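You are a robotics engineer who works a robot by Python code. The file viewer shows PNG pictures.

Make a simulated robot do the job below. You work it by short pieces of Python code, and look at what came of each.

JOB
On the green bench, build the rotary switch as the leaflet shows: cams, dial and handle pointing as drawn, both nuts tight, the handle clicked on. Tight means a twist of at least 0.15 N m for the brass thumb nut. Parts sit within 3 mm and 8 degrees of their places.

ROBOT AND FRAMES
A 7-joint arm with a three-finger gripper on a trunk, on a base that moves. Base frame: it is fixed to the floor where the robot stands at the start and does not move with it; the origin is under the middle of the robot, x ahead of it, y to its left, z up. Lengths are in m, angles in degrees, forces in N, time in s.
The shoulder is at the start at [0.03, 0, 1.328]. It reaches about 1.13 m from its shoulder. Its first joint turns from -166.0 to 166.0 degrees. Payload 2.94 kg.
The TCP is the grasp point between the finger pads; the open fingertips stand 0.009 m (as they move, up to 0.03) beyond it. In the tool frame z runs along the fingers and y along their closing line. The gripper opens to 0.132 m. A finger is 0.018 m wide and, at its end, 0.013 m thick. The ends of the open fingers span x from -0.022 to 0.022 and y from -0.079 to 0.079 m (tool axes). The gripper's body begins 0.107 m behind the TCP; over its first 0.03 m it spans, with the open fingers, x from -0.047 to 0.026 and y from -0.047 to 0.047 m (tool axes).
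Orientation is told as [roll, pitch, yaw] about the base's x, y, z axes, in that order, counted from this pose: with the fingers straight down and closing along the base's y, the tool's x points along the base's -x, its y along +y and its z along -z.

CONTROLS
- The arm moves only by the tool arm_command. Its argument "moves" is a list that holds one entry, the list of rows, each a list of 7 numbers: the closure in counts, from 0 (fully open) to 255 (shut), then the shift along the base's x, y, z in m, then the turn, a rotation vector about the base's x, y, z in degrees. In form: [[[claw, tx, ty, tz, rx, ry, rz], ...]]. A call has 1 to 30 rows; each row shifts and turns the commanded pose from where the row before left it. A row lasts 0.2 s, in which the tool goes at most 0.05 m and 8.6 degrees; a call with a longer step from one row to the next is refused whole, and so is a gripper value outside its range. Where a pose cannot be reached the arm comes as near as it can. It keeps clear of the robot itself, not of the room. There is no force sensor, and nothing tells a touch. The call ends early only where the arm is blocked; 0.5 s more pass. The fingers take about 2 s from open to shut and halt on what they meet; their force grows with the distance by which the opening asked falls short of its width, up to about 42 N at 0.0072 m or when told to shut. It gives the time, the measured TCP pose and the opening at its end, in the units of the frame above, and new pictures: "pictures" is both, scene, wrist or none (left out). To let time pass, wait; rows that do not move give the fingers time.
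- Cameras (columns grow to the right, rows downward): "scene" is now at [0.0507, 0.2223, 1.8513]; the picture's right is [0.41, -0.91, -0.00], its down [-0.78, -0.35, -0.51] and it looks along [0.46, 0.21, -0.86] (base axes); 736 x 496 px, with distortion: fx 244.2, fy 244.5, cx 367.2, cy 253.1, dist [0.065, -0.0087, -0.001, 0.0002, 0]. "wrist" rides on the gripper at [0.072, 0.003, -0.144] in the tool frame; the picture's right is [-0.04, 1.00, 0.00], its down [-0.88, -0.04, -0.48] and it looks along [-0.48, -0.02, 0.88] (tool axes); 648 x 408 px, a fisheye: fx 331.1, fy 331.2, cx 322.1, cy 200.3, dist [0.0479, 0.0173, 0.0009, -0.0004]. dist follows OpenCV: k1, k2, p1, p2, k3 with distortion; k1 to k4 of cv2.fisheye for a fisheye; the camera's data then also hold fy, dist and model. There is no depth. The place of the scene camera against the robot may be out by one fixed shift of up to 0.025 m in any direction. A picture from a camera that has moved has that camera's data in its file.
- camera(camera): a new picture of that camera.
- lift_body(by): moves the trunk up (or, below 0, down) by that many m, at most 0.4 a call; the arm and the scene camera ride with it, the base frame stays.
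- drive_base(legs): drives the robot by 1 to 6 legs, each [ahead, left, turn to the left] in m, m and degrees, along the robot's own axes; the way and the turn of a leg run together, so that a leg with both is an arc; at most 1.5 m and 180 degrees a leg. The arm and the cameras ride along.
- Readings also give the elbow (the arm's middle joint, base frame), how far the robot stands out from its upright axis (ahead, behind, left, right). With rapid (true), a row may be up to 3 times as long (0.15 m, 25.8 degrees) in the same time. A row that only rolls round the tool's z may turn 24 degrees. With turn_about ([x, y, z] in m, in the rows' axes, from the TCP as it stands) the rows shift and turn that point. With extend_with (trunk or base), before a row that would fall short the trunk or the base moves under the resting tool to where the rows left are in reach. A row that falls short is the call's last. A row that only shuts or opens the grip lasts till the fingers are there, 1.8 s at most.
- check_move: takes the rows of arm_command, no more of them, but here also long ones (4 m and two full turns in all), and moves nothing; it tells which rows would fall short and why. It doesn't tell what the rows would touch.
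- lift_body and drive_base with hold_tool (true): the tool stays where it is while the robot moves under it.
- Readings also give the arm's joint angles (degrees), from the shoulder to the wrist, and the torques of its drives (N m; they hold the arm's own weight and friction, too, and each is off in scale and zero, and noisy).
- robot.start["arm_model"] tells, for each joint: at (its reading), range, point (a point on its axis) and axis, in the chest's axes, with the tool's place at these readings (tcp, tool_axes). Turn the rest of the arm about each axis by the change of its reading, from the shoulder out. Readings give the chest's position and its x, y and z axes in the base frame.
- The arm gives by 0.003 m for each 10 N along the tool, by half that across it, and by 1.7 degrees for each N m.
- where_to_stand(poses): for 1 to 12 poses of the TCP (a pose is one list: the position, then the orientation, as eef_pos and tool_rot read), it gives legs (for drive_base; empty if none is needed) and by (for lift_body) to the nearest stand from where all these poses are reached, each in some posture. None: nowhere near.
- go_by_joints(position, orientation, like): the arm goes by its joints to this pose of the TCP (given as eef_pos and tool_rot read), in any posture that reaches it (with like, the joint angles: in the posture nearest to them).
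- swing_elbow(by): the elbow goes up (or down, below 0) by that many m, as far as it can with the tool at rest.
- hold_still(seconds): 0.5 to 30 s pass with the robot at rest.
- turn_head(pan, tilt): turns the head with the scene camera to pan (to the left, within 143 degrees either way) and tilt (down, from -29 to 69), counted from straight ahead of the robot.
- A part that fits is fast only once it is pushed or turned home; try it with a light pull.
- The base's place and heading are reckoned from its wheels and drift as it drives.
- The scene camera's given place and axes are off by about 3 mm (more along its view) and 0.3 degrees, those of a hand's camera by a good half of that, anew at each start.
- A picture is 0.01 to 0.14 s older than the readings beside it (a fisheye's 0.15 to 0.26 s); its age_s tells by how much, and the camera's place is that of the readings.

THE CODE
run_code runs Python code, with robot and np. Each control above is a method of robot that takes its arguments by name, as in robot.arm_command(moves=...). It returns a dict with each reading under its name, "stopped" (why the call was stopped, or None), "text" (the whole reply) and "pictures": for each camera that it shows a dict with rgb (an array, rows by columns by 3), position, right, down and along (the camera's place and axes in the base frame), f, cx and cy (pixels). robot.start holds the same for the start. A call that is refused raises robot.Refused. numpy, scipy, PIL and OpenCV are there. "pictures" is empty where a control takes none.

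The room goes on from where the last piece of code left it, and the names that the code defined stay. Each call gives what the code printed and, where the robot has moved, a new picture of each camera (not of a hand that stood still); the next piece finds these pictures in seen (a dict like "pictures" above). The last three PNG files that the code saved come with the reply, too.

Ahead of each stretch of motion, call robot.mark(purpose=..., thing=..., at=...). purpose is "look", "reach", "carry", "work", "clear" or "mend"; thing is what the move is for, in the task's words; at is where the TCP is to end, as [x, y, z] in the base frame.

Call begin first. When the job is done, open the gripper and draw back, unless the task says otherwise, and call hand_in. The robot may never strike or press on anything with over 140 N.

Request:
begin()

```text
The code runs in /workdir/runs/start0.
clock: 0.0
eef_pos: [0.4995, -0.199, 1.1199]
tool_rot: [0.0, 0.1, 0.0]
opening: 0.1319
joint angles: [23.2, 10.0, 31.2, 100.7, 0.1, 38.0, -23.3]
joint torques: [1.75, -23.96, -20.26, -8.49, 0.16, 0.22, -0.17]
elbow: [0.2282, -0.0865, 1.692]
trunk travel left (down, up): [-0.392, 0.148]
robot x, y, heading: [0.0015, 0.0014, 0.1]
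stands out: [0.564, 0.27, 0.301, 0.288]
chest position: [0.0049, -0.002, 1.3271]
chest axes: [[1.0, 0.0, -0.004], [0.0, 1.0, 0.0005], [0.004, -0.0005, 1.0]]
head pan, tilt: [24.4, 59.2]
at 0 s; pictures: scene, wrist
```

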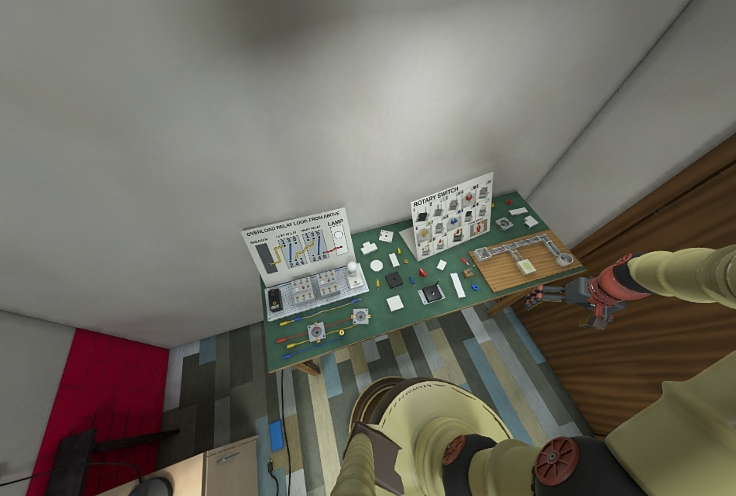

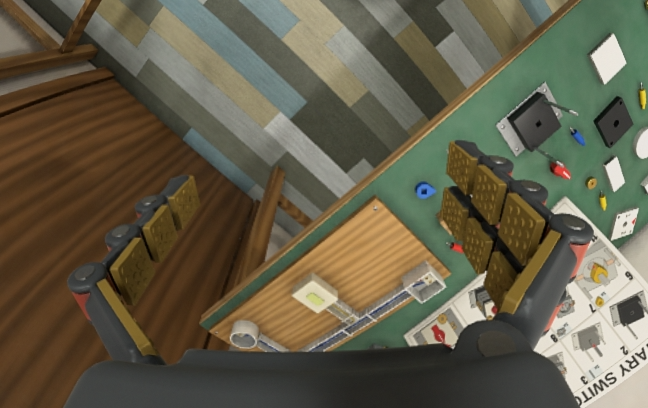

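```python
import os, json
from PIL import Image
s=robot.start
print(s.keys())
for k,v in s.items():
    if k!='pictures': print(k,v)
for c,p in s['pictures'].items():
    print(c,{k:v for k,v in p.items() if k!='rgb'})
print(os.getcwd(), os.listdir('.'))
im=Image.fromarray(s['pictures']['scene']['rgb'])
im.crop((340,150,600,350)).resize((1300,1000),Image.LANCZOS).save('a.png')
im=Image.fromarray(s['pictures']['wrist']['rgb'])
im.resize((1296,816),Image.LANCZOS).save('b.png')
```

```text
dict_keys(['stopped', 'text', 'clock', 'eef_pos', 'tool_rot', 'opening', 'joint angles', 'joint torques', 'elbow', 'trunk travel left (down, up)', 'robot x, y, heading', 'stands out', 'chest position', 'chest axes', 'head pan, tilt', 'pictures', 'arm_model'])
stopped None
text clock: 0.0
eef_pos: [0.4995, -0.199, 1.1199]
tool_rot: [0.0, 0.1, 0.0]
opening: 0.1319
joint angles: [23.2, 10.0, 31.2, 100.7, 0.1, 38.0, -23.3]
joint torques: [1.75, -23.96, -20.26, -8.49, 0.16, 0.22, -0.17]
elbow: [0.2282, -0.0865, 1.692]
trunk travel left (down, up): [-0.392, 0.148]
robot x, y, heading: [0.0015, 0.0014, 0.1]
stands out: [0.564, 0.27, 0.301, 0.288]
chest position: [0.0049, -0.002, 1.3271]
chest axes: [[1.0, 0.0, -0.004], [0.0, 1.0, 0.0005], [0.004, -0.0005, 1.0]]
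head pan, tilt: [24.4, 59.2]
clock 0.0
eef_pos [0.4995, -0.199, 1.1199]
tool_rot [0.0, 0.1, 0.0]
opening 0.1319
joint angles [23.2, 10.0, 31.2, 100.7, 0.1, 38.0, -23.3]
joint torques [1.75, -23.96, -20.26, -8.49, 0.16, 0.22, -0.17]
elbow [0.2282, -0.0865, 1.692]
trunk travel left (down, up) [-0.392, 0.148]
robot x, y, heading [0.0015, 0.0014, 0.1]
stands out [0.564, 0.27, 0.301, 0.288]
chest position [0.0049, -0.002, 1.3271]
chest axes [[1.0, 0.0, -0.004], [0.0, 1.0, 0.0005], [0.004, -0.0005, 1.0]]
head pan, tilt [24.4, 59.2]
arm_model {'at': [23.19, 9.97, 31.19, 100.73, 0.1, 37.96, -23.26], 'range': [[-164.0, 164.0], [-84.0, 118.0], [-26.0, 95.0], [2.0, 147.0], [-164.0, 164.0], [-115.0, 115.0], [-172.0, 172.0]], 'point': [[0.0254, 0.0006, -0.1768], [0.0247, 0.0007, 0.0012], [0.0594, -0.0145, 0.2215], [0.2228, -0.0847, 0.3632], [0.3282, -0.1297, 0.2854], [0.4883, -0.198, 0.0652], [0.4888, -0.1981, -0.0048]], 'axis': [[0.004, -0.0005, -1.0], [0.3937, 0.9192, 0.0011], [0.3937, 0.9192, 0.0011], [0.3937, 0.9192, 0.0011], [0.5706, -0.2434, -0.7844], [0.395, 0.9187, 0.0022], [0.007, -0.0006, -1.0]], 'slides': [False, False, False, False, False, False, False], 'tcp': [0.4902, -0.1982, -0.2028], 'tool_axes': [[-1.0, 0.0, -0.007], [0.0, 1.0, -0.0006], [0.007, -0.0006, -1.0]]}
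scene {'position': array([0.0507, 0.2223, 1.8513]), 'right': array([ 0.4124, -0.911 , -0.0021]), 'down': array([-0.7846, -0.354 , -0.5091]), 'along': array([ 0.463 ,  0.2116, -0.8607]), 'f': 244.2, 'cx': 367.2, 'cy': 253.1, 'fy': 244.5, 'dist': array([ 0.065 , -0.0087, -0.001 ,  0.0002,  0.    ]), 'model': 'radial', 'age_s': 0.032}
wrist {'position': array([ 0.427 , -0.1962,  1.2636]), 'right': array([4.390e-02, 9.991e-01, 9.000e-04]), 'down': array([ 0.8791, -0.039 ,  0.4752]), 'along': array([ 0.4748, -0.02  , -0.8799]), 'f': 331.1, 'cx': 322.1, 'cy': 200.3, 'fy': 331.2, 'dist': array([ 0.0479,  0.0173,  0.0009, -0.0004]), 'model': 'fisheye', 'age_s': 0.238}
/workdir/runs/start0 ['now.json', '.link', '.new', '.mark', '.shown', 'printed.txt', 'pics']
at 0 s; pictures: a.png, b.png
```

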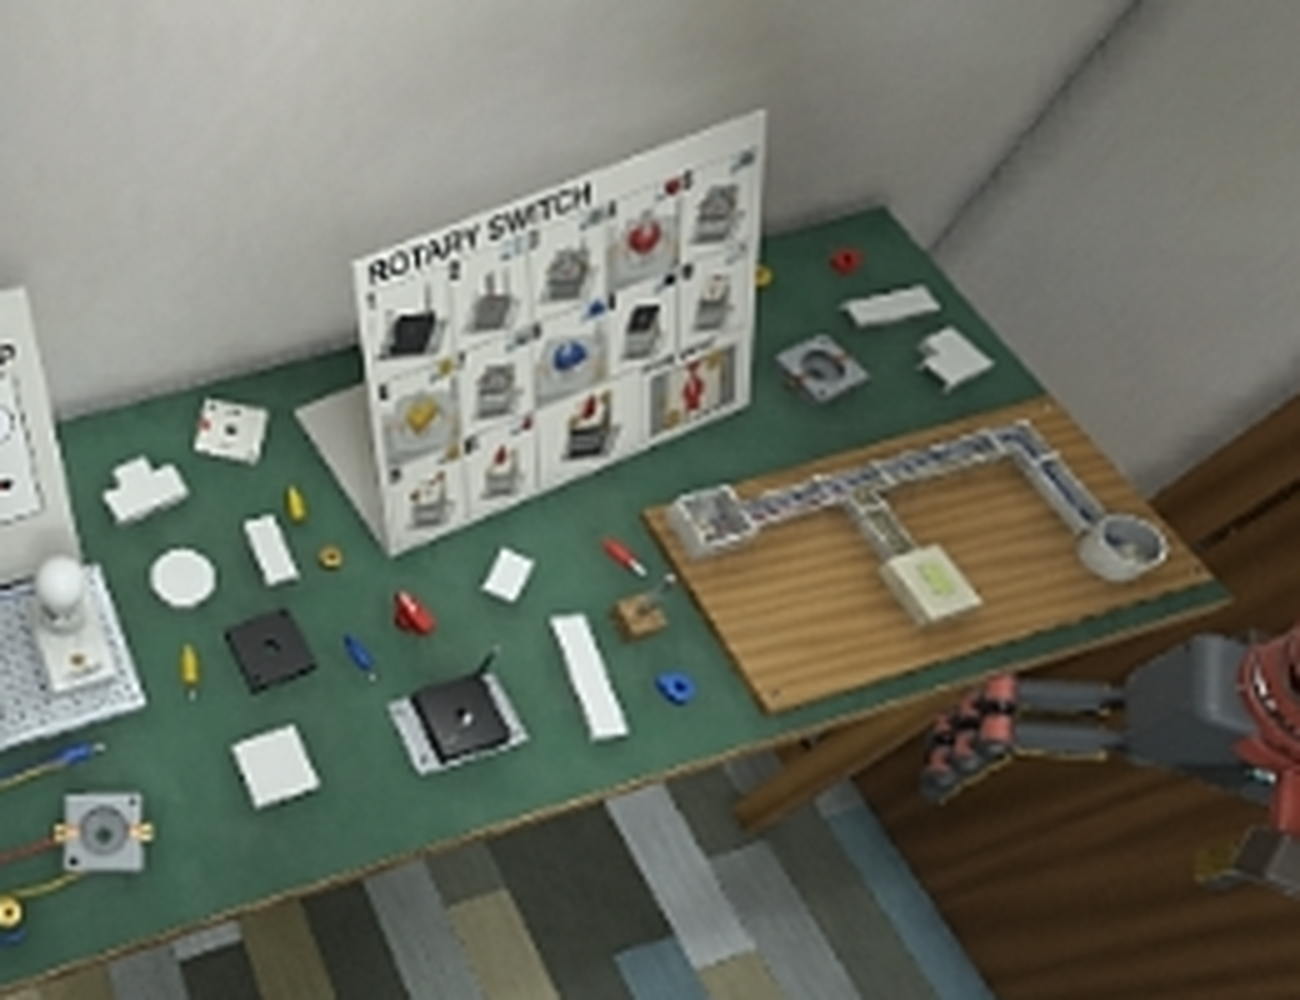

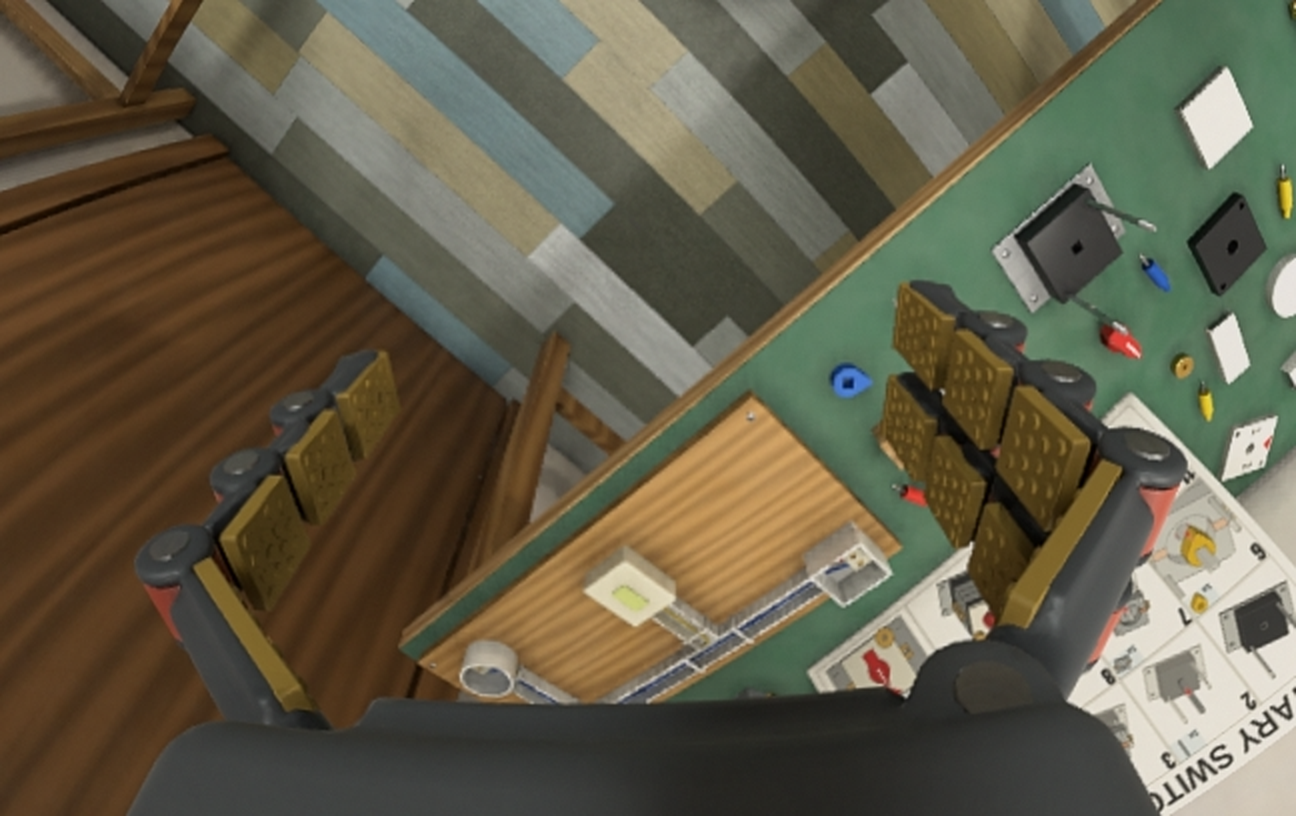

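```python
import cv2
from scipy.spatial.transform import Rotation as Rot
def Kof(p): return np.array([[p['f'],0,p['cx']],[0,p.get('fy',p['f']),p['cy']],[0,0,1.]])
def Rof(p):
    M=np.array([p['right'],p['down'],p['along']],float)
    U,_,Vt=np.linalg.svd(M); return U@Vt
def ray(p,uv):
    uv=np.array(uv,float).reshape(-1,1,2)
    if p['model']=='fisheye': n=cv2.fisheye.undistortPoints(uv,Kof(p),np.array(p['dist'],float))
    else: n=cv2.undistortPointsIter(uv,Kof(p),np.array(p['dist'],float),None,None,(3,100,1e-9))
    n=n.reshape(-1,2); d=np.c_[n,np.ones(len(n))]@Rof(p)
    return d/np.linalg.norm(d,axis=1,keepdims=True)
def proj(p,X):
    X=np.array(X,float).reshape(-1,3); c=(X-p['position'])@Rof(p).T
    if p['model']=='fisheye':
        r=np.hypot(c[:,0],c[:,1]); th=np.arctan2(r,c[:,2]); k=p['dist']
        td=th*(1+k[0]*th**2+k[1]*th**4+k[2]*th**6+k[3]*th**8)
        s=td/np.maximum(r,1e-12)
        return np.c_[p['cx']+p['f']*c[:,0]*s,p['cy']+p['fy']*c[:,1]*s]
    uv,_=cv2.projectPoints(c.reshape(-1,1,3),np.zeros(3),np.zeros(3),Kof(p),np.array(p['dist'],float))
    return uv.reshape(-1,2)
def onz(p,uv,z):
    d=ray(p,uv); t=(z-p['position'][2])/d[:,2]; return p['position']+d*t[:,None]
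def tri(obs):
    A=np.zeros((3,3));b=np.zeros(3)
    L=[]
    for p,uv in obs:
        d=ray(p,uv)[0]; M=np.eye(3)-np.outer(d,d); A+=M; b+=M@p['position']; L.append((M,p['position']))
    X=np.linalg.solve(A,b)
    return X,[round(float(np.linalg.norm(M@(X-o))),4) for M,o in L]
np.set_printoptions(precision=4,suppress=True,linewidth=160)
S0=s['pictures']['scene'];W0=s['pictures']['wrist']
sc=lambda x,y:(340+(x+.5)/5-.5,150+(y+.5)/5-.5)
wr=lambda x,y:((x+.5)/2-.5,(y+.5)/2-.5)
for n,a,b in [('blue cam',(676,687),(849,381)),('nut',(331,556),(1183,366)),('blackplate',(270,648),(1232,246)),('board corner',(768,712),(752,393)),('white sq',(275,765),(1215,117)),('dial',(232,430),(1251,449)),('base hole',(465,717),(1076,247)),('bench corner',(1232,598),(402,640))]:
    print(n,tri([(S0,sc(*a)),(W0,wr(*b))]))
```

```text
blue cam (array([ 0.6621, -0.0418,  0.7966]), [0.0051, 0.0051])
nut (array([0.6525, 0.2899, 0.8105]), [0.0038, 0.0038])
blackplate (array([0.5363, 0.3089, 0.8117]), [0.0038, 0.0038])
board corner (array([ 0.6716, -0.121 ,  0.7951]), [0.0041, 0.0041])
white sq (array([0.4326, 0.2642, 0.8059]), [0.0014, 0.0014])
dial (array([0.7497, 0.4325, 0.8143]), [0.0051, 0.0051])
base hole (array([0.5413, 0.1268, 0.8224]), [0.0046, 0.0046])
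bench corner (array([ 0.9456, -0.4726,  0.8101]), [0.0042, 0.0042])
at 0 s; pictures: none, as the robot has not moved
```

```python
def ortho(p,c,half,z,res,ang=0,grid=None):
    # picture: up = direction ang (deg from +x), centre c
    if np.isscalar(half): half=(half,half)
    nu=int(2*half[0]/res); nv=int(2*half[1]/res)
    a=np.radians(ang); f=np.array([np.cos(a),np.sin(a)]); r=np.array([np.sin(a),-np.cos(a)])
    U,V=np.meshgrid((np.arange(nu)-nu/2+.5)*res,(np.arange(nv)-nv/2+.5)*res)
    P=np.array(c[:2])+U[...,None]*r-V[...,None]*f
    X=np.dstack([P,np.full(U.shape,z)]).reshape(-1,3)
    uv=proj(p,X).reshape(nv,nu,2).astype(np.float32)
    im=cv2.remap(p['rgb'],uv[...,0],uv[...,1],cv2.INTER_CUBIC)
    def topx(Q):
        Q=np.array(Q,float).reshape(-1,np.array(Q).shape[-1])[:,:2]-np.array(c[:2]); return np.c_[Q@r/res+nu/2-.5,-(Q@f)/res+nv/2-.5]
    def tow(uv_):
        uv_=np.array(uv_,float).reshape(-1,2); return np.array(c[:2])+((uv_[:,0:1]-nu/2+.5)*r-(uv_[:,1:2]-nv/2+.5)*f)*res
    return im,topx,tow
im,topx,tow=ortho(S0,(0.5,0.25),(1.1,0.8),0.80,0.0015)
im=im.copy()
for x in np.arange(-0.2,1.31,0.1):
    for y in np.arange(-0.8,1.31,0.1):
        u,v=topx([x,y])[0]; cv2.circle(im,(int(u),int(v)),2,(255,0,255),-1)
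for x in np.arange(-0.2,1.31,0.1):
    u,v=topx([x,1.3])[0]; cv2.putText(im,'%.1f'%x,(int(u),int(v)),0,0.5,(255,255,0),1)
for y in np.arange(-0.8,1.31,0.1):
    u,v=topx([1.25,y])[0]; cv2.putText(im,'%.1f'%y,(int(u),int(v)),0,0.5,(255,255,0),1)
Image.fromarray(im).save('a.png')
print(onz(S0,[(268,372),(586,269),(517,191),(262,283)],0.8))
Image.fromarray(S0['rgb']).crop((230,190,430,390)).resize((1200,1200),Image.LANCZOS).save('b.png')
```

```text
[[-0.0201  0.6087  0.8   ]
 [ 0.9527 -0.4742  0.8   ]
 [ 1.3406 -0.128   0.8   ]
 [ 0.2703  0.8573  0.8   ]]
at 0 s; pictures: a.png, b.png
```

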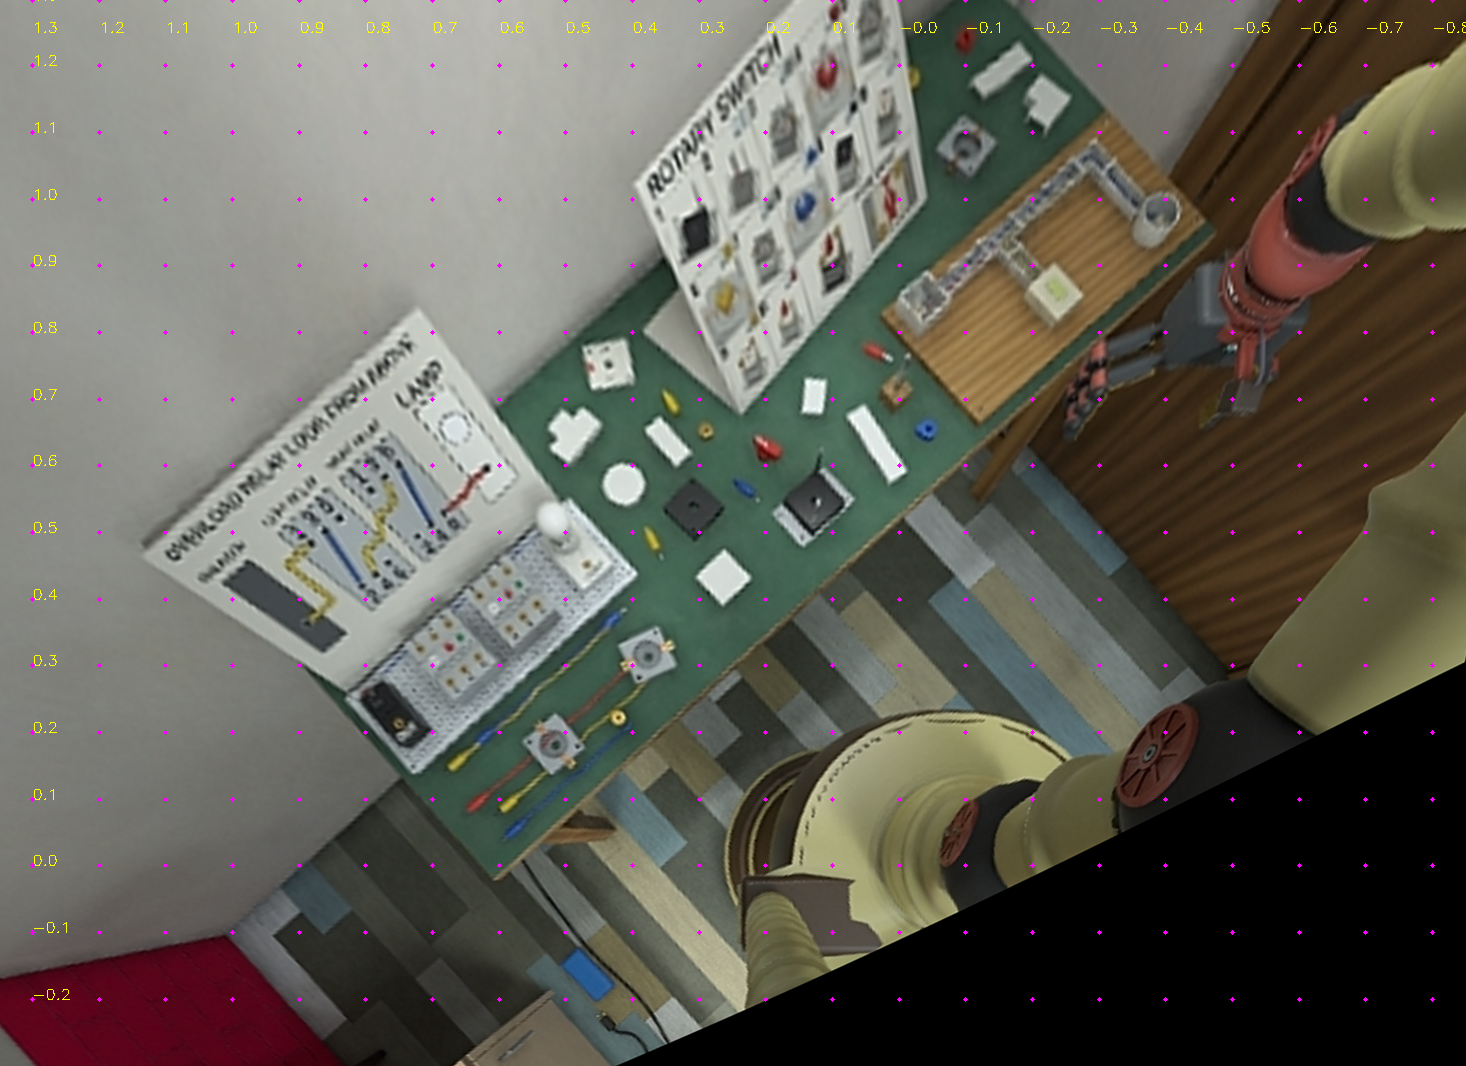

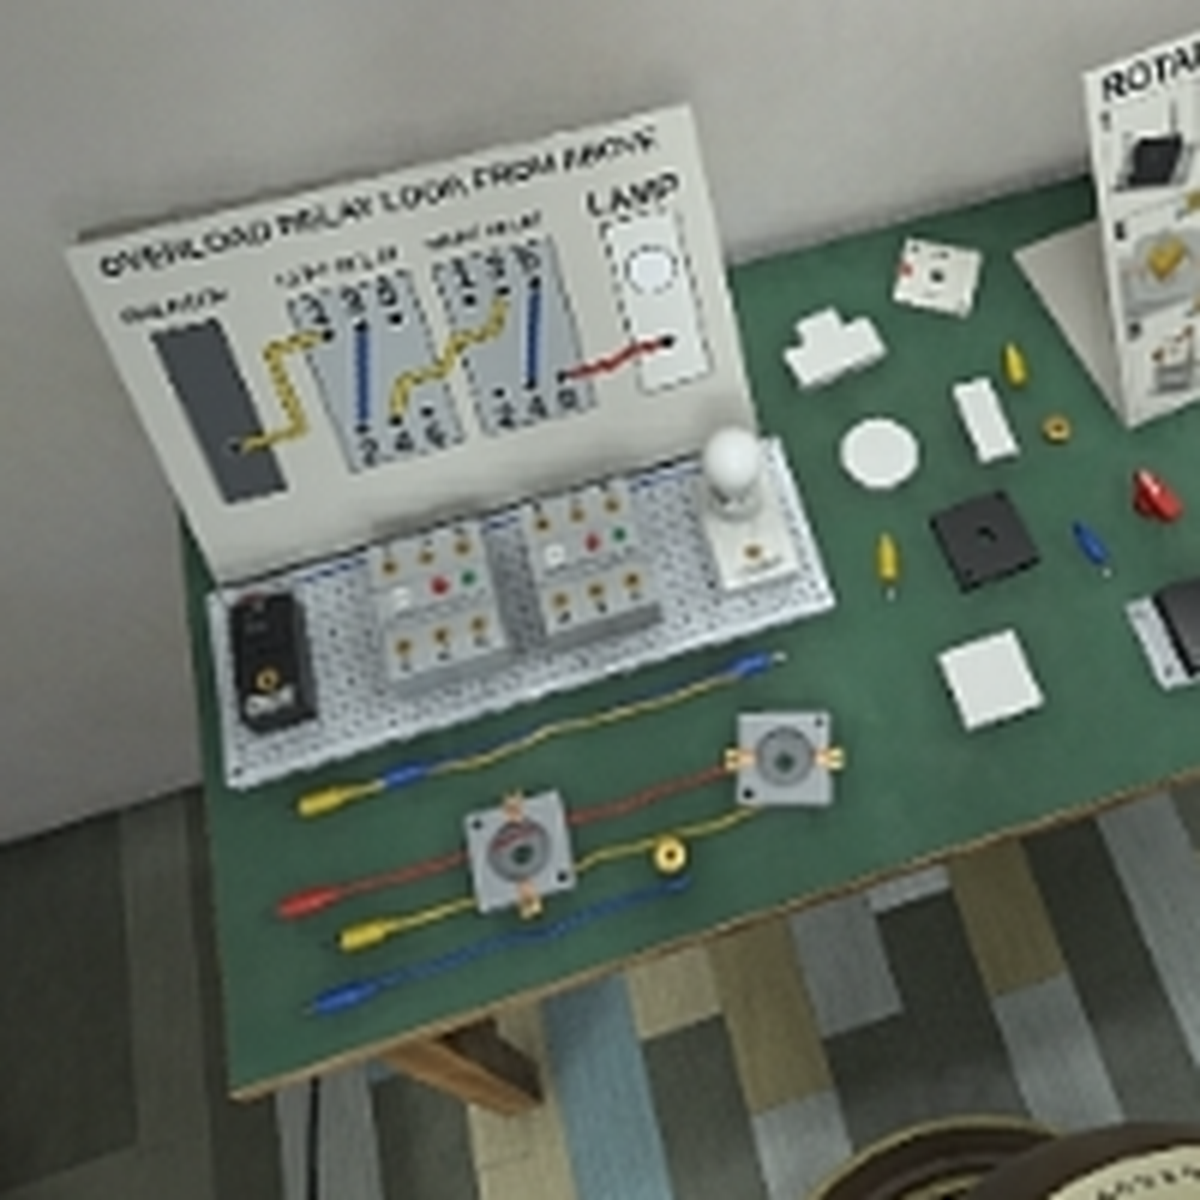

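```python
ANG=41.9
eu=np.array([np.sin(np.radians(ANG)),-np.cos(np.radians(ANG))]); ev=np.array([np.cos(np.radians(ANG)),np.sin(np.radians(ANG))])
def uv_(P): P=np.array(P)[...,:2]; return np.stack([P@eu,P@ev],-1)
print(uv_(onz(W0,[wr(230,152),wr(510,400),wr(190,110),wr(0,170),wr(470,580)],0)))
print(uv_(onz(S0,[(510,305),(600,435),(545,360)],0)))
print(uv_(onz(S0,[(268,372),(586,269),(517,191),(262,283)],0.8)))
parts={'waf1':(0.31,0.38),'waf2':(0.18,0.52),'waf3':(1.08,-0.10),'nutA':(0.22,0.42),'nutB':(0.65,0.29),'blue':(0.66,-0.04),'red':(1.24,-0.10),'yellow':(1.18,-0.02),'shaft':(0.71,0.0),'cover':(0.535,0.31),'dial':(0.75,0.435),'handle':(0.63,0.2),'base':(0.54,0.127)}
for k,v in parts.items():
    r=robot.where_to_stand(poses=[[v[0],v[1],0.82,0,0,42]])
    print(k,uv_(v),r['text'])
r=robot.where_to_stand(poses=[[v[0],v[1],0.82,0,0,42] for k,v in parts.items() if k in('red','yellow','waf3','base')]);print(r['text'])
r=robot.where_to_stand(poses=[[v[0],v[1],0.82,0,0,42] for k,v in parts.items() if k!='base']);print(r['text'])
print([m for m in dir(robot) if not m.startswith('_')])
```

```text
[[ 1.1097 -0.339 ]
 [ 1.1168  0.4663]
 [ 1.1001 -0.469 ]
 [ 1.5805 -0.879 ]
 [ 1.6193  0.736 ]]
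[[ 1.0978  0.4598]
 [ 1.1162 -0.3542]
 [ 1.0891  0.0641]]
[[-0.4665  0.3915]
 [ 0.9892  0.3924]
 [ 0.9906  0.9123]
 [-0.4576  0.7738]]
waf1 [-0.0758  0.4845] legs: []
by: 0.0
waf2 [-0.2668  0.4812] legs: []
by: 0.0
waf3 [0.7957 0.7371] legs: [[0.375, -0.15, 0.0]]
by: -0.1
nutA [-0.1657  0.4442] legs: []
by: 0.0
nutB [0.2182 0.6775] legs: [[0.075, 0.0, 0.0]]
by: 0.0
blue [0.4705 0.4645] legs: []
by: 0.0
red [0.9025 0.8562] legs: [[0.6, -0.375, 0.0]]
by: -0.1
yellow [0.8029 0.8649] legs: [[0.525, -0.3, 0.0]]
by: -0.1
shaft [0.4742 0.5285] legs: []
by: -0.1
cover [0.1266 0.6052] legs: []
by: 0.0
dial [0.1771 0.8487] legs: [[0.15, 0.075, 0.0]]
by: -0.1
handle [0.2719 0.6025] legs: []
by: 0.0
base [0.2661 0.4867] legs: []
by: 0.0
legs: [[0.525, -0.225, 0.0], [0.0, 0.0, 15.0]]
by: 0.0
legs: [[0.45, -0.225, 0.0], [0.0, 0.0, 60.0]]
by: -0.1
['Refused', 'start']
at 0 s; pictures: scene, wrist
```

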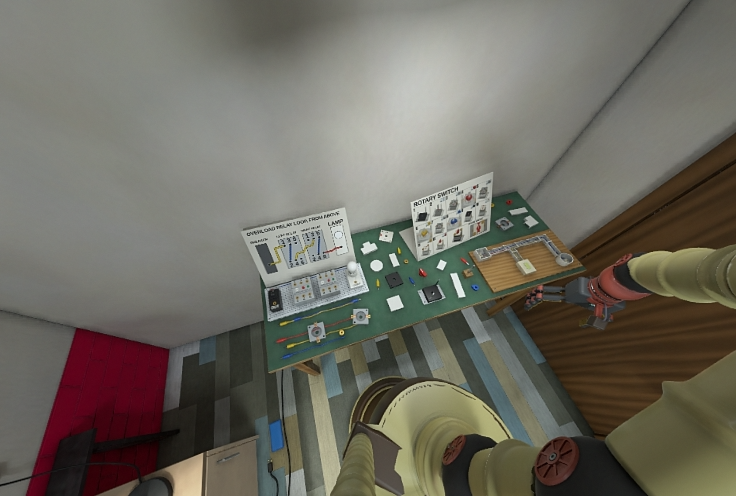

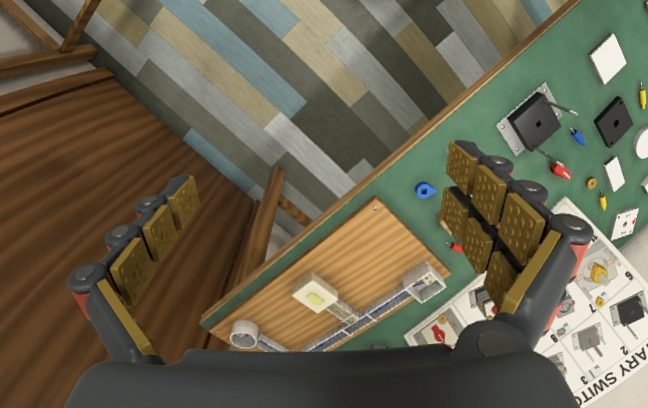

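```python
R0=np.diag([-1.,1,-1])
def Rt(rpy): return Rot.from_euler('xyz',rpy,degrees=True).as_matrix()@R0
def rpy_of(R): return Rot.from_matrix(R@R0.T).as_euler('xyz',degrees=True)
class St: pass
st=St(); st.p=np.array(s['eef_pos'],float); st.R=Rt(s['tool_rot']); st.g=0; st.r=s
PICS={}
def B(u,v,z): return np.r_[u*eu+v*ev,z]
def plan(wps,g=None,vmax=0.04,wmax=7.0,p0=None,R_0=None,ease=True,minrows=1,blend=0.0):
    # wps: list of (pos, R or rpy or None[, grip]); smooth rows through them
    p=st.p.copy() if p0 is None else np.array(p0); R=st.R.copy() if R_0 is None else R_0
    P=[p];Rs=[R];G=[st.g if g is None else g]
    for w in wps:
        P.append(np.array(w[0],float)); o=w[1] if len(w)>1 else None
        Rs.append(Rs[-1] if o is None else (np.array(o) if np.ndim(o)==2 else Rt(o)))
        G.append(w[2] if len(w)>2 else G[-1])
    L=[max(np.linalg.norm(P[i+1]-P[i])/vmax,np.degrees(Rot.from_matrix(Rs[i+1]@Rs[i].T).magnitude())/wmax,1e-6) for i in range(len(wps))]
    cum=np.r_[0,np.cumsum(L)]; T=cum[-1]
    n=max(minrows,int(np.ceil(T+(1.5 if ease and T>1.5 else 0))))
    w=np.ones(n)
    if ease and T>1.5 and n>=3:
        w[0]=0.5;w[-1]=0.35
        if n>=5: w[-2]=0.75
    ss=np.cumsum(w)/w.sum()*T
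    def at(x):
        x=min(max(x,0),T); i=min(np.searchsorted(cum,x,side='right')-1,len(L)-1); f=(x-cum[i])/L[i]
        return P[i]+(P[i+1]-P[i])*f, Rot.from_rotvec(Rot.from_matrix(Rs[i+1]@Rs[i].T).as_rotvec()*f).as_matrix()@Rs[i], G[i+1]
    rows=[]
    for x in ss:
        q,Q,gg=at(x)
        if blend>0:
            b=min(blend,x,T-x); q=(at(x-b)[0]+2*q+at(x+b)[0])/4
        rows.append([int(round(gg))]+list(q-p)+list(Rot.from_matrix(Q@R.T).as_rotvec(degrees=True))); p,R=q,Q
    return [[r[0]]+[round(float(x),6) for x in r[1:]] for r in rows]
def report(r):
    st.r=r; st.mp=np.array(r['eef_pos'],float); st.mR=Rt(r['tool_rot'])
    print('t',r['clock'],'pos',r['eef_pos'],'rot',r['tool_rot'],'open',r['opening'],'err mm',np.round((st.mp-st.p)*1000,1),'stopped',r['stopped'])
    print('   q',r['joint angles'],'tq',r['joint torques'])
def send(rows,pictures='wrist',name=None,**kw):
    for i in range(0,len(rows),30):
        ch=rows[i:i+30]
        a=dict(moves=[ch],**kw)
        if i+30>=len(rows) and pictures: a['pictures']=pictures
        r=robot.arm_command(**a)
        for w in ch:
            st.p=st.p+np.array(w[1:4]); st.R=Rot.from_rotvec(w[4:7],degrees=True).as_matrix()@st.R; st.g=w[0]
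        if r['stopped']: print(r['text']); break
    report(r)
    if name: snap(name)
    return r
def snap(name,cam='wrist'):
    r=robot.camera(camera=cam); p=r['pictures'][cam]; p['tcp']=st.mp.copy(); p['R']=st.mR.copy(); PICS[name]=p; return p
def chk(rows):
    r=robot.check_move(moves=[rows[:30]]); print(r['text']); return r
def show(p,fn='a.png',box=None,k=2,flip=False):
    im=Image.fromarray(p['rgb'])
    if box: im=im.crop(box)
    im=im.resize((int(im.width*k),int(im.height*k)),Image.BICUBIC)
    if flip: im=im.rotate(180)
    im.save(fn)
tgt=B(0.47,0.45,1.06)
rows=plan([(tgt,[0,-27,48])]); print(len(rows)); chk(rows)
```

```text
10
every row is in reach
at 0 s; pictures: scene, wrist
```

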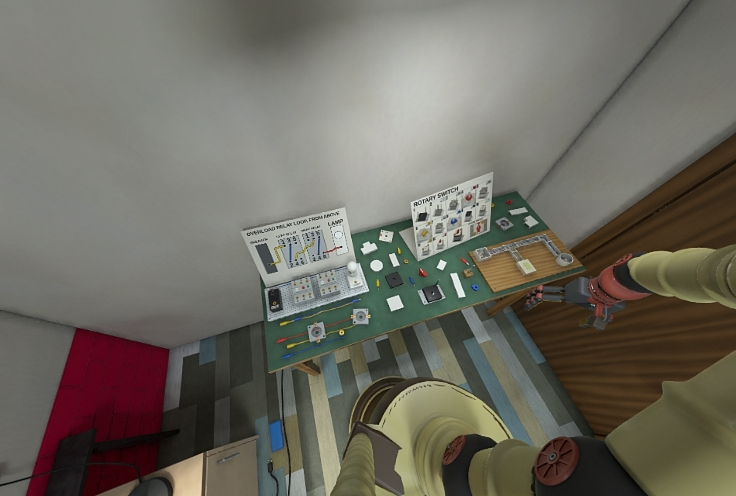

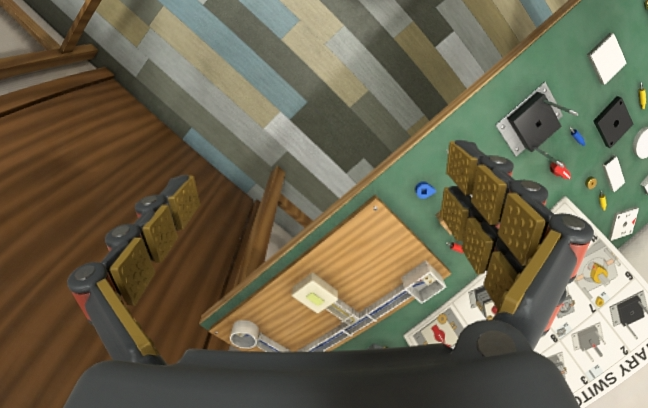

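```python
from scipy.optimize import least_squares
BL,BR=onz(S0,[sc(392,556),sc(750,408)],0.8)
ex=(BR-BL)/np.linalg.norm(BR-BL); nb=np.array([-ex[1],ex[0],0])
def f(x): 
    up=nb*x[0]+np.array([0,0,x[1]]); return (proj(S0,[BL+up,BR+up])-np.array([sc(355,262),sc(766,110)])).ravel()
o=least_squares(f,[0.05,0.25]); print(BL,BR,np.linalg.norm(BR-BL),o.x,o.fun)
upv=nb*o.x[0]+np.array([0,0,o.x[1]])
Rc=Rof(W0)@Rt(s['tool_rot']); tc=Rt(s['tool_rot']).T@(W0['position']-np.array(s['eef_pos'])); print(Rc,tc)
def vcam(p,R):
    q=dict(W0); M=Rc@R.T; q['position']=np.array(p)+R@tc; q['right'],q['down'],q['along']=M; return q
tiles=[]
for (u,v,z,pit) in [(0.47,0.45,1.06,-27),(0.49,0.52,1.02,-27),(0.49,0.52,1.05,-40),(0.49,0.56,1.05,-40)]:
    q=vcam(B(u,v,z),Rt([0,pit,48])); im=W0['rgb'].copy()
    for a in np.linspace(0,1,6):
        pts=proj(q,[BL+(BR-BL)*a+upv*b for b in np.linspace(0,.88,20)]); cv2.polylines(im,[pts.astype(np.int32)],False,(255,0,255),1)
    for b in np.linspace(0,.88,4):
        pts=proj(q,[BL+(BR-BL)*a+upv*b for a in np.linspace(0,1,20)]); cv2.polylines(im,[pts.astype(np.int32)],False,(255,0,255),1)
    tiles.append(im)
Image.fromarray(np.vstack([np.hstack(tiles[:2]),np.hstack(tiles[2:])])).save('a.png')
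```

```text
[0.6786 0.2361 0.8   ] [ 0.997  -0.0436  0.8   ] 0.4237489232957095 [0.1552 0.2623] [-0.156  -0.0828  0.1138  0.1088]
[[-0.0439  0.999  -0.001 ]
 [-0.8782 -0.039  -0.4767]
 [-0.4763 -0.02    0.8791]] [ 0.0728  0.0028 -0.1436]
at 0 s; pictures: a.png
```

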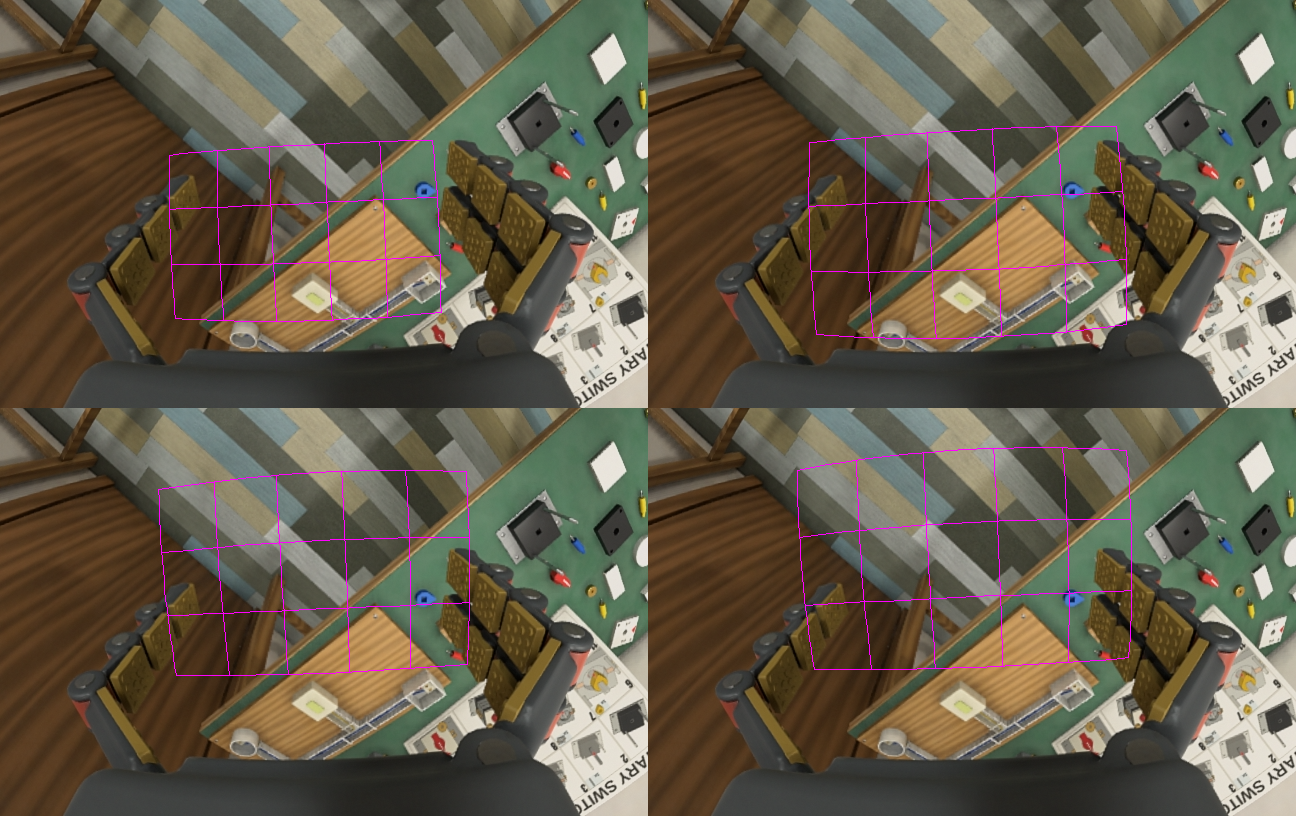

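```python
tgt=B(0.47,0.61,1.04)
rows=plan([(tgt,[0,-36,48])]); print(len(rows)); r=chk(rows)
if 'every row' in r['text']:
    robot.mark(purpose='look',thing='leaflet',at=list(map(float,tgt)))
    send(rows,name='leaf')
    def leafrect(p,res=0.0003):
        Wd=np.linalg.norm(BR-BL);H=np.linalg.norm(upv)
        U,V=np.meshgrid(np.arange(-0.02,Wd+0.02,res),np.arange(H+0.02,-0.02,-res))
        X=BL+U[...,None]*ex+V[...,None]*upv/H
        uv=proj(p,X.reshape(-1,3)).reshape(*U.shape,2).astype(np.float32)
        return cv2.remap(p['rgb'],uv[...,0],uv[...,1],cv2.INTER_LANCZOS4)
    Image.fromarray(leafrect(PICS['leaf'])).save('a.png')
```

```text
11
every row is in reach
t 3.5 pos [0.7671, 0.0589, 1.0393] rot [-0.3, -36.0, 48.0] open 0.1319 err mm [-0.8  1.4 -0.7] stopped None
   q [5.4, 26.5, 48.1, 64.7, 61.4, 32.4, -104.6] tq [1.7, -32.26, -24.12, -9.76, 0.75, 0.67, -0.07]
at 3 s; pictures: scene, wrist, a.png
```

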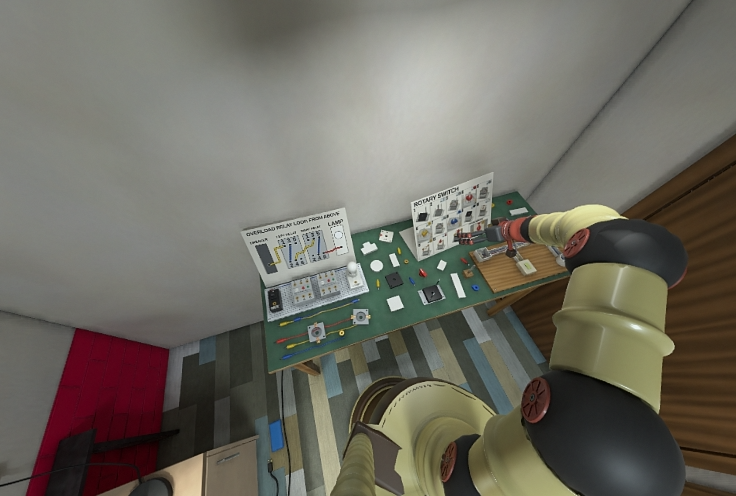

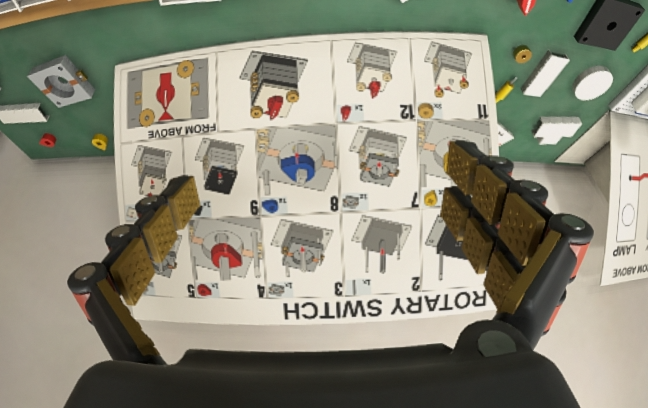

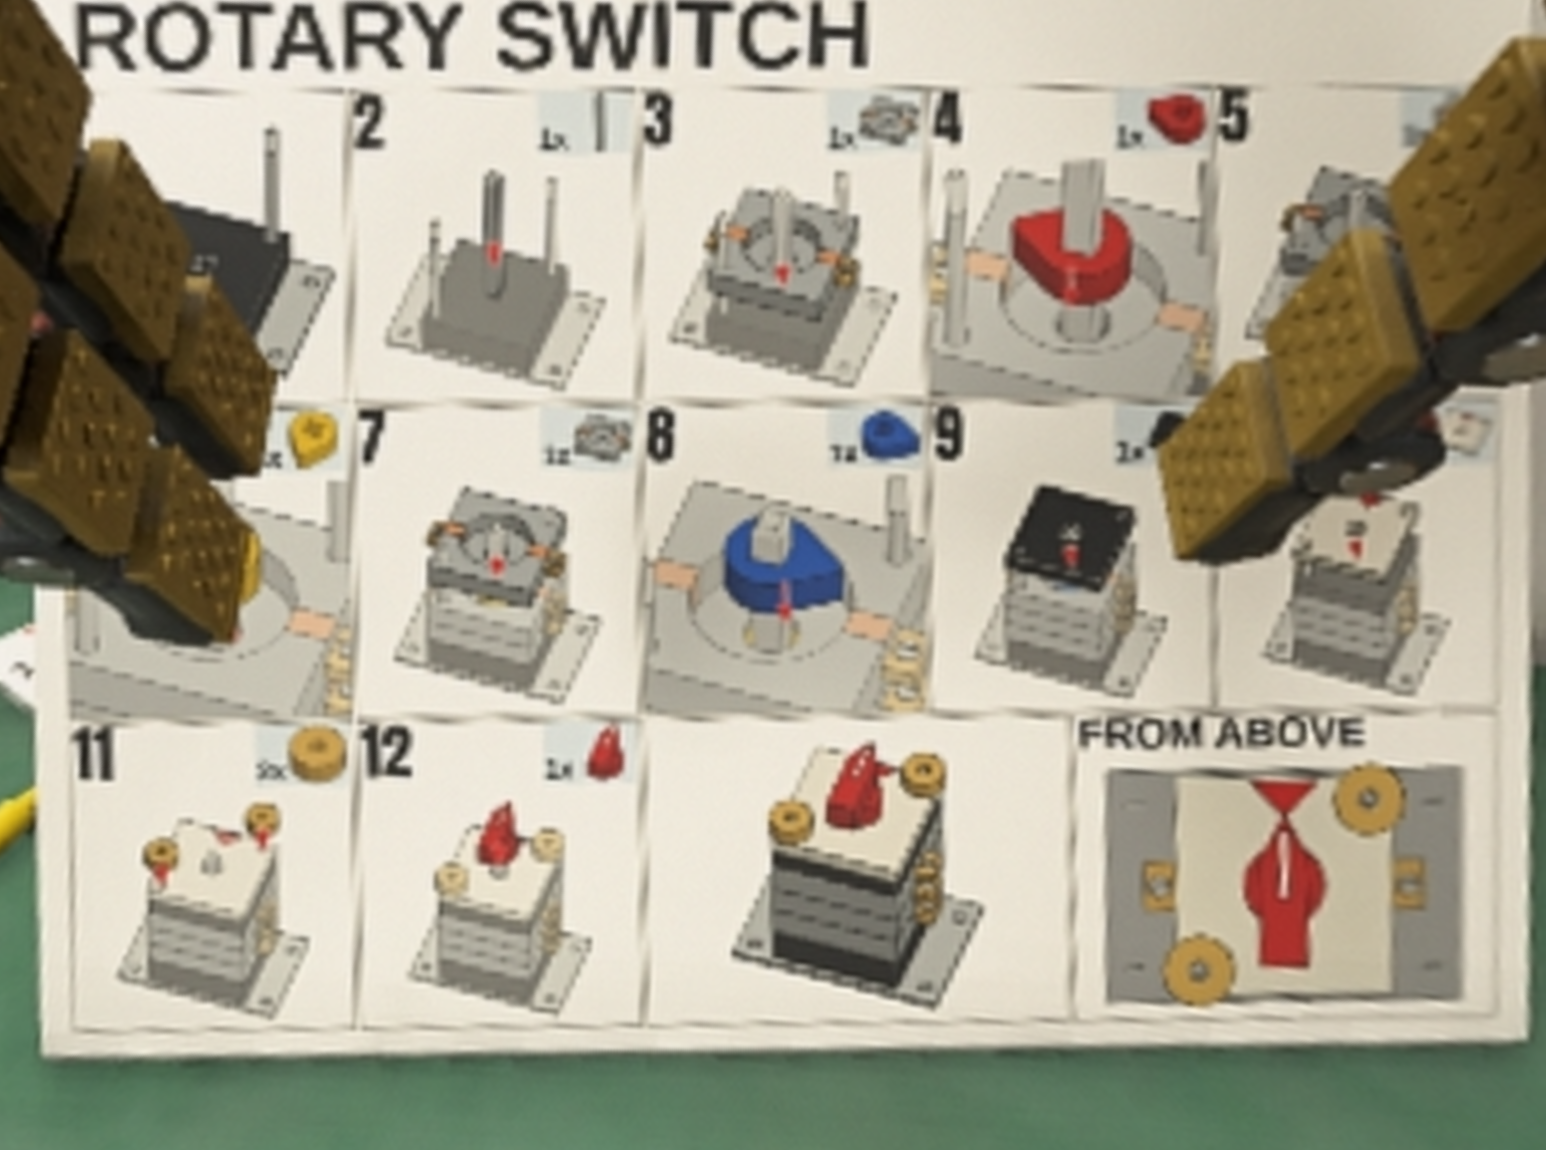

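```python
Image.fromarray(leafrect(W0)).save('a.png')
im=leafrect(PICS['leaf'],0.00015)
Image.fromarray(im[150:1450,1250:2500]).save('b.png')
show(PICS['leaf'],'c.png',k=2.4,flip=True)
```

```text
at 3 s; pictures: a.png, b.png, c.png
```

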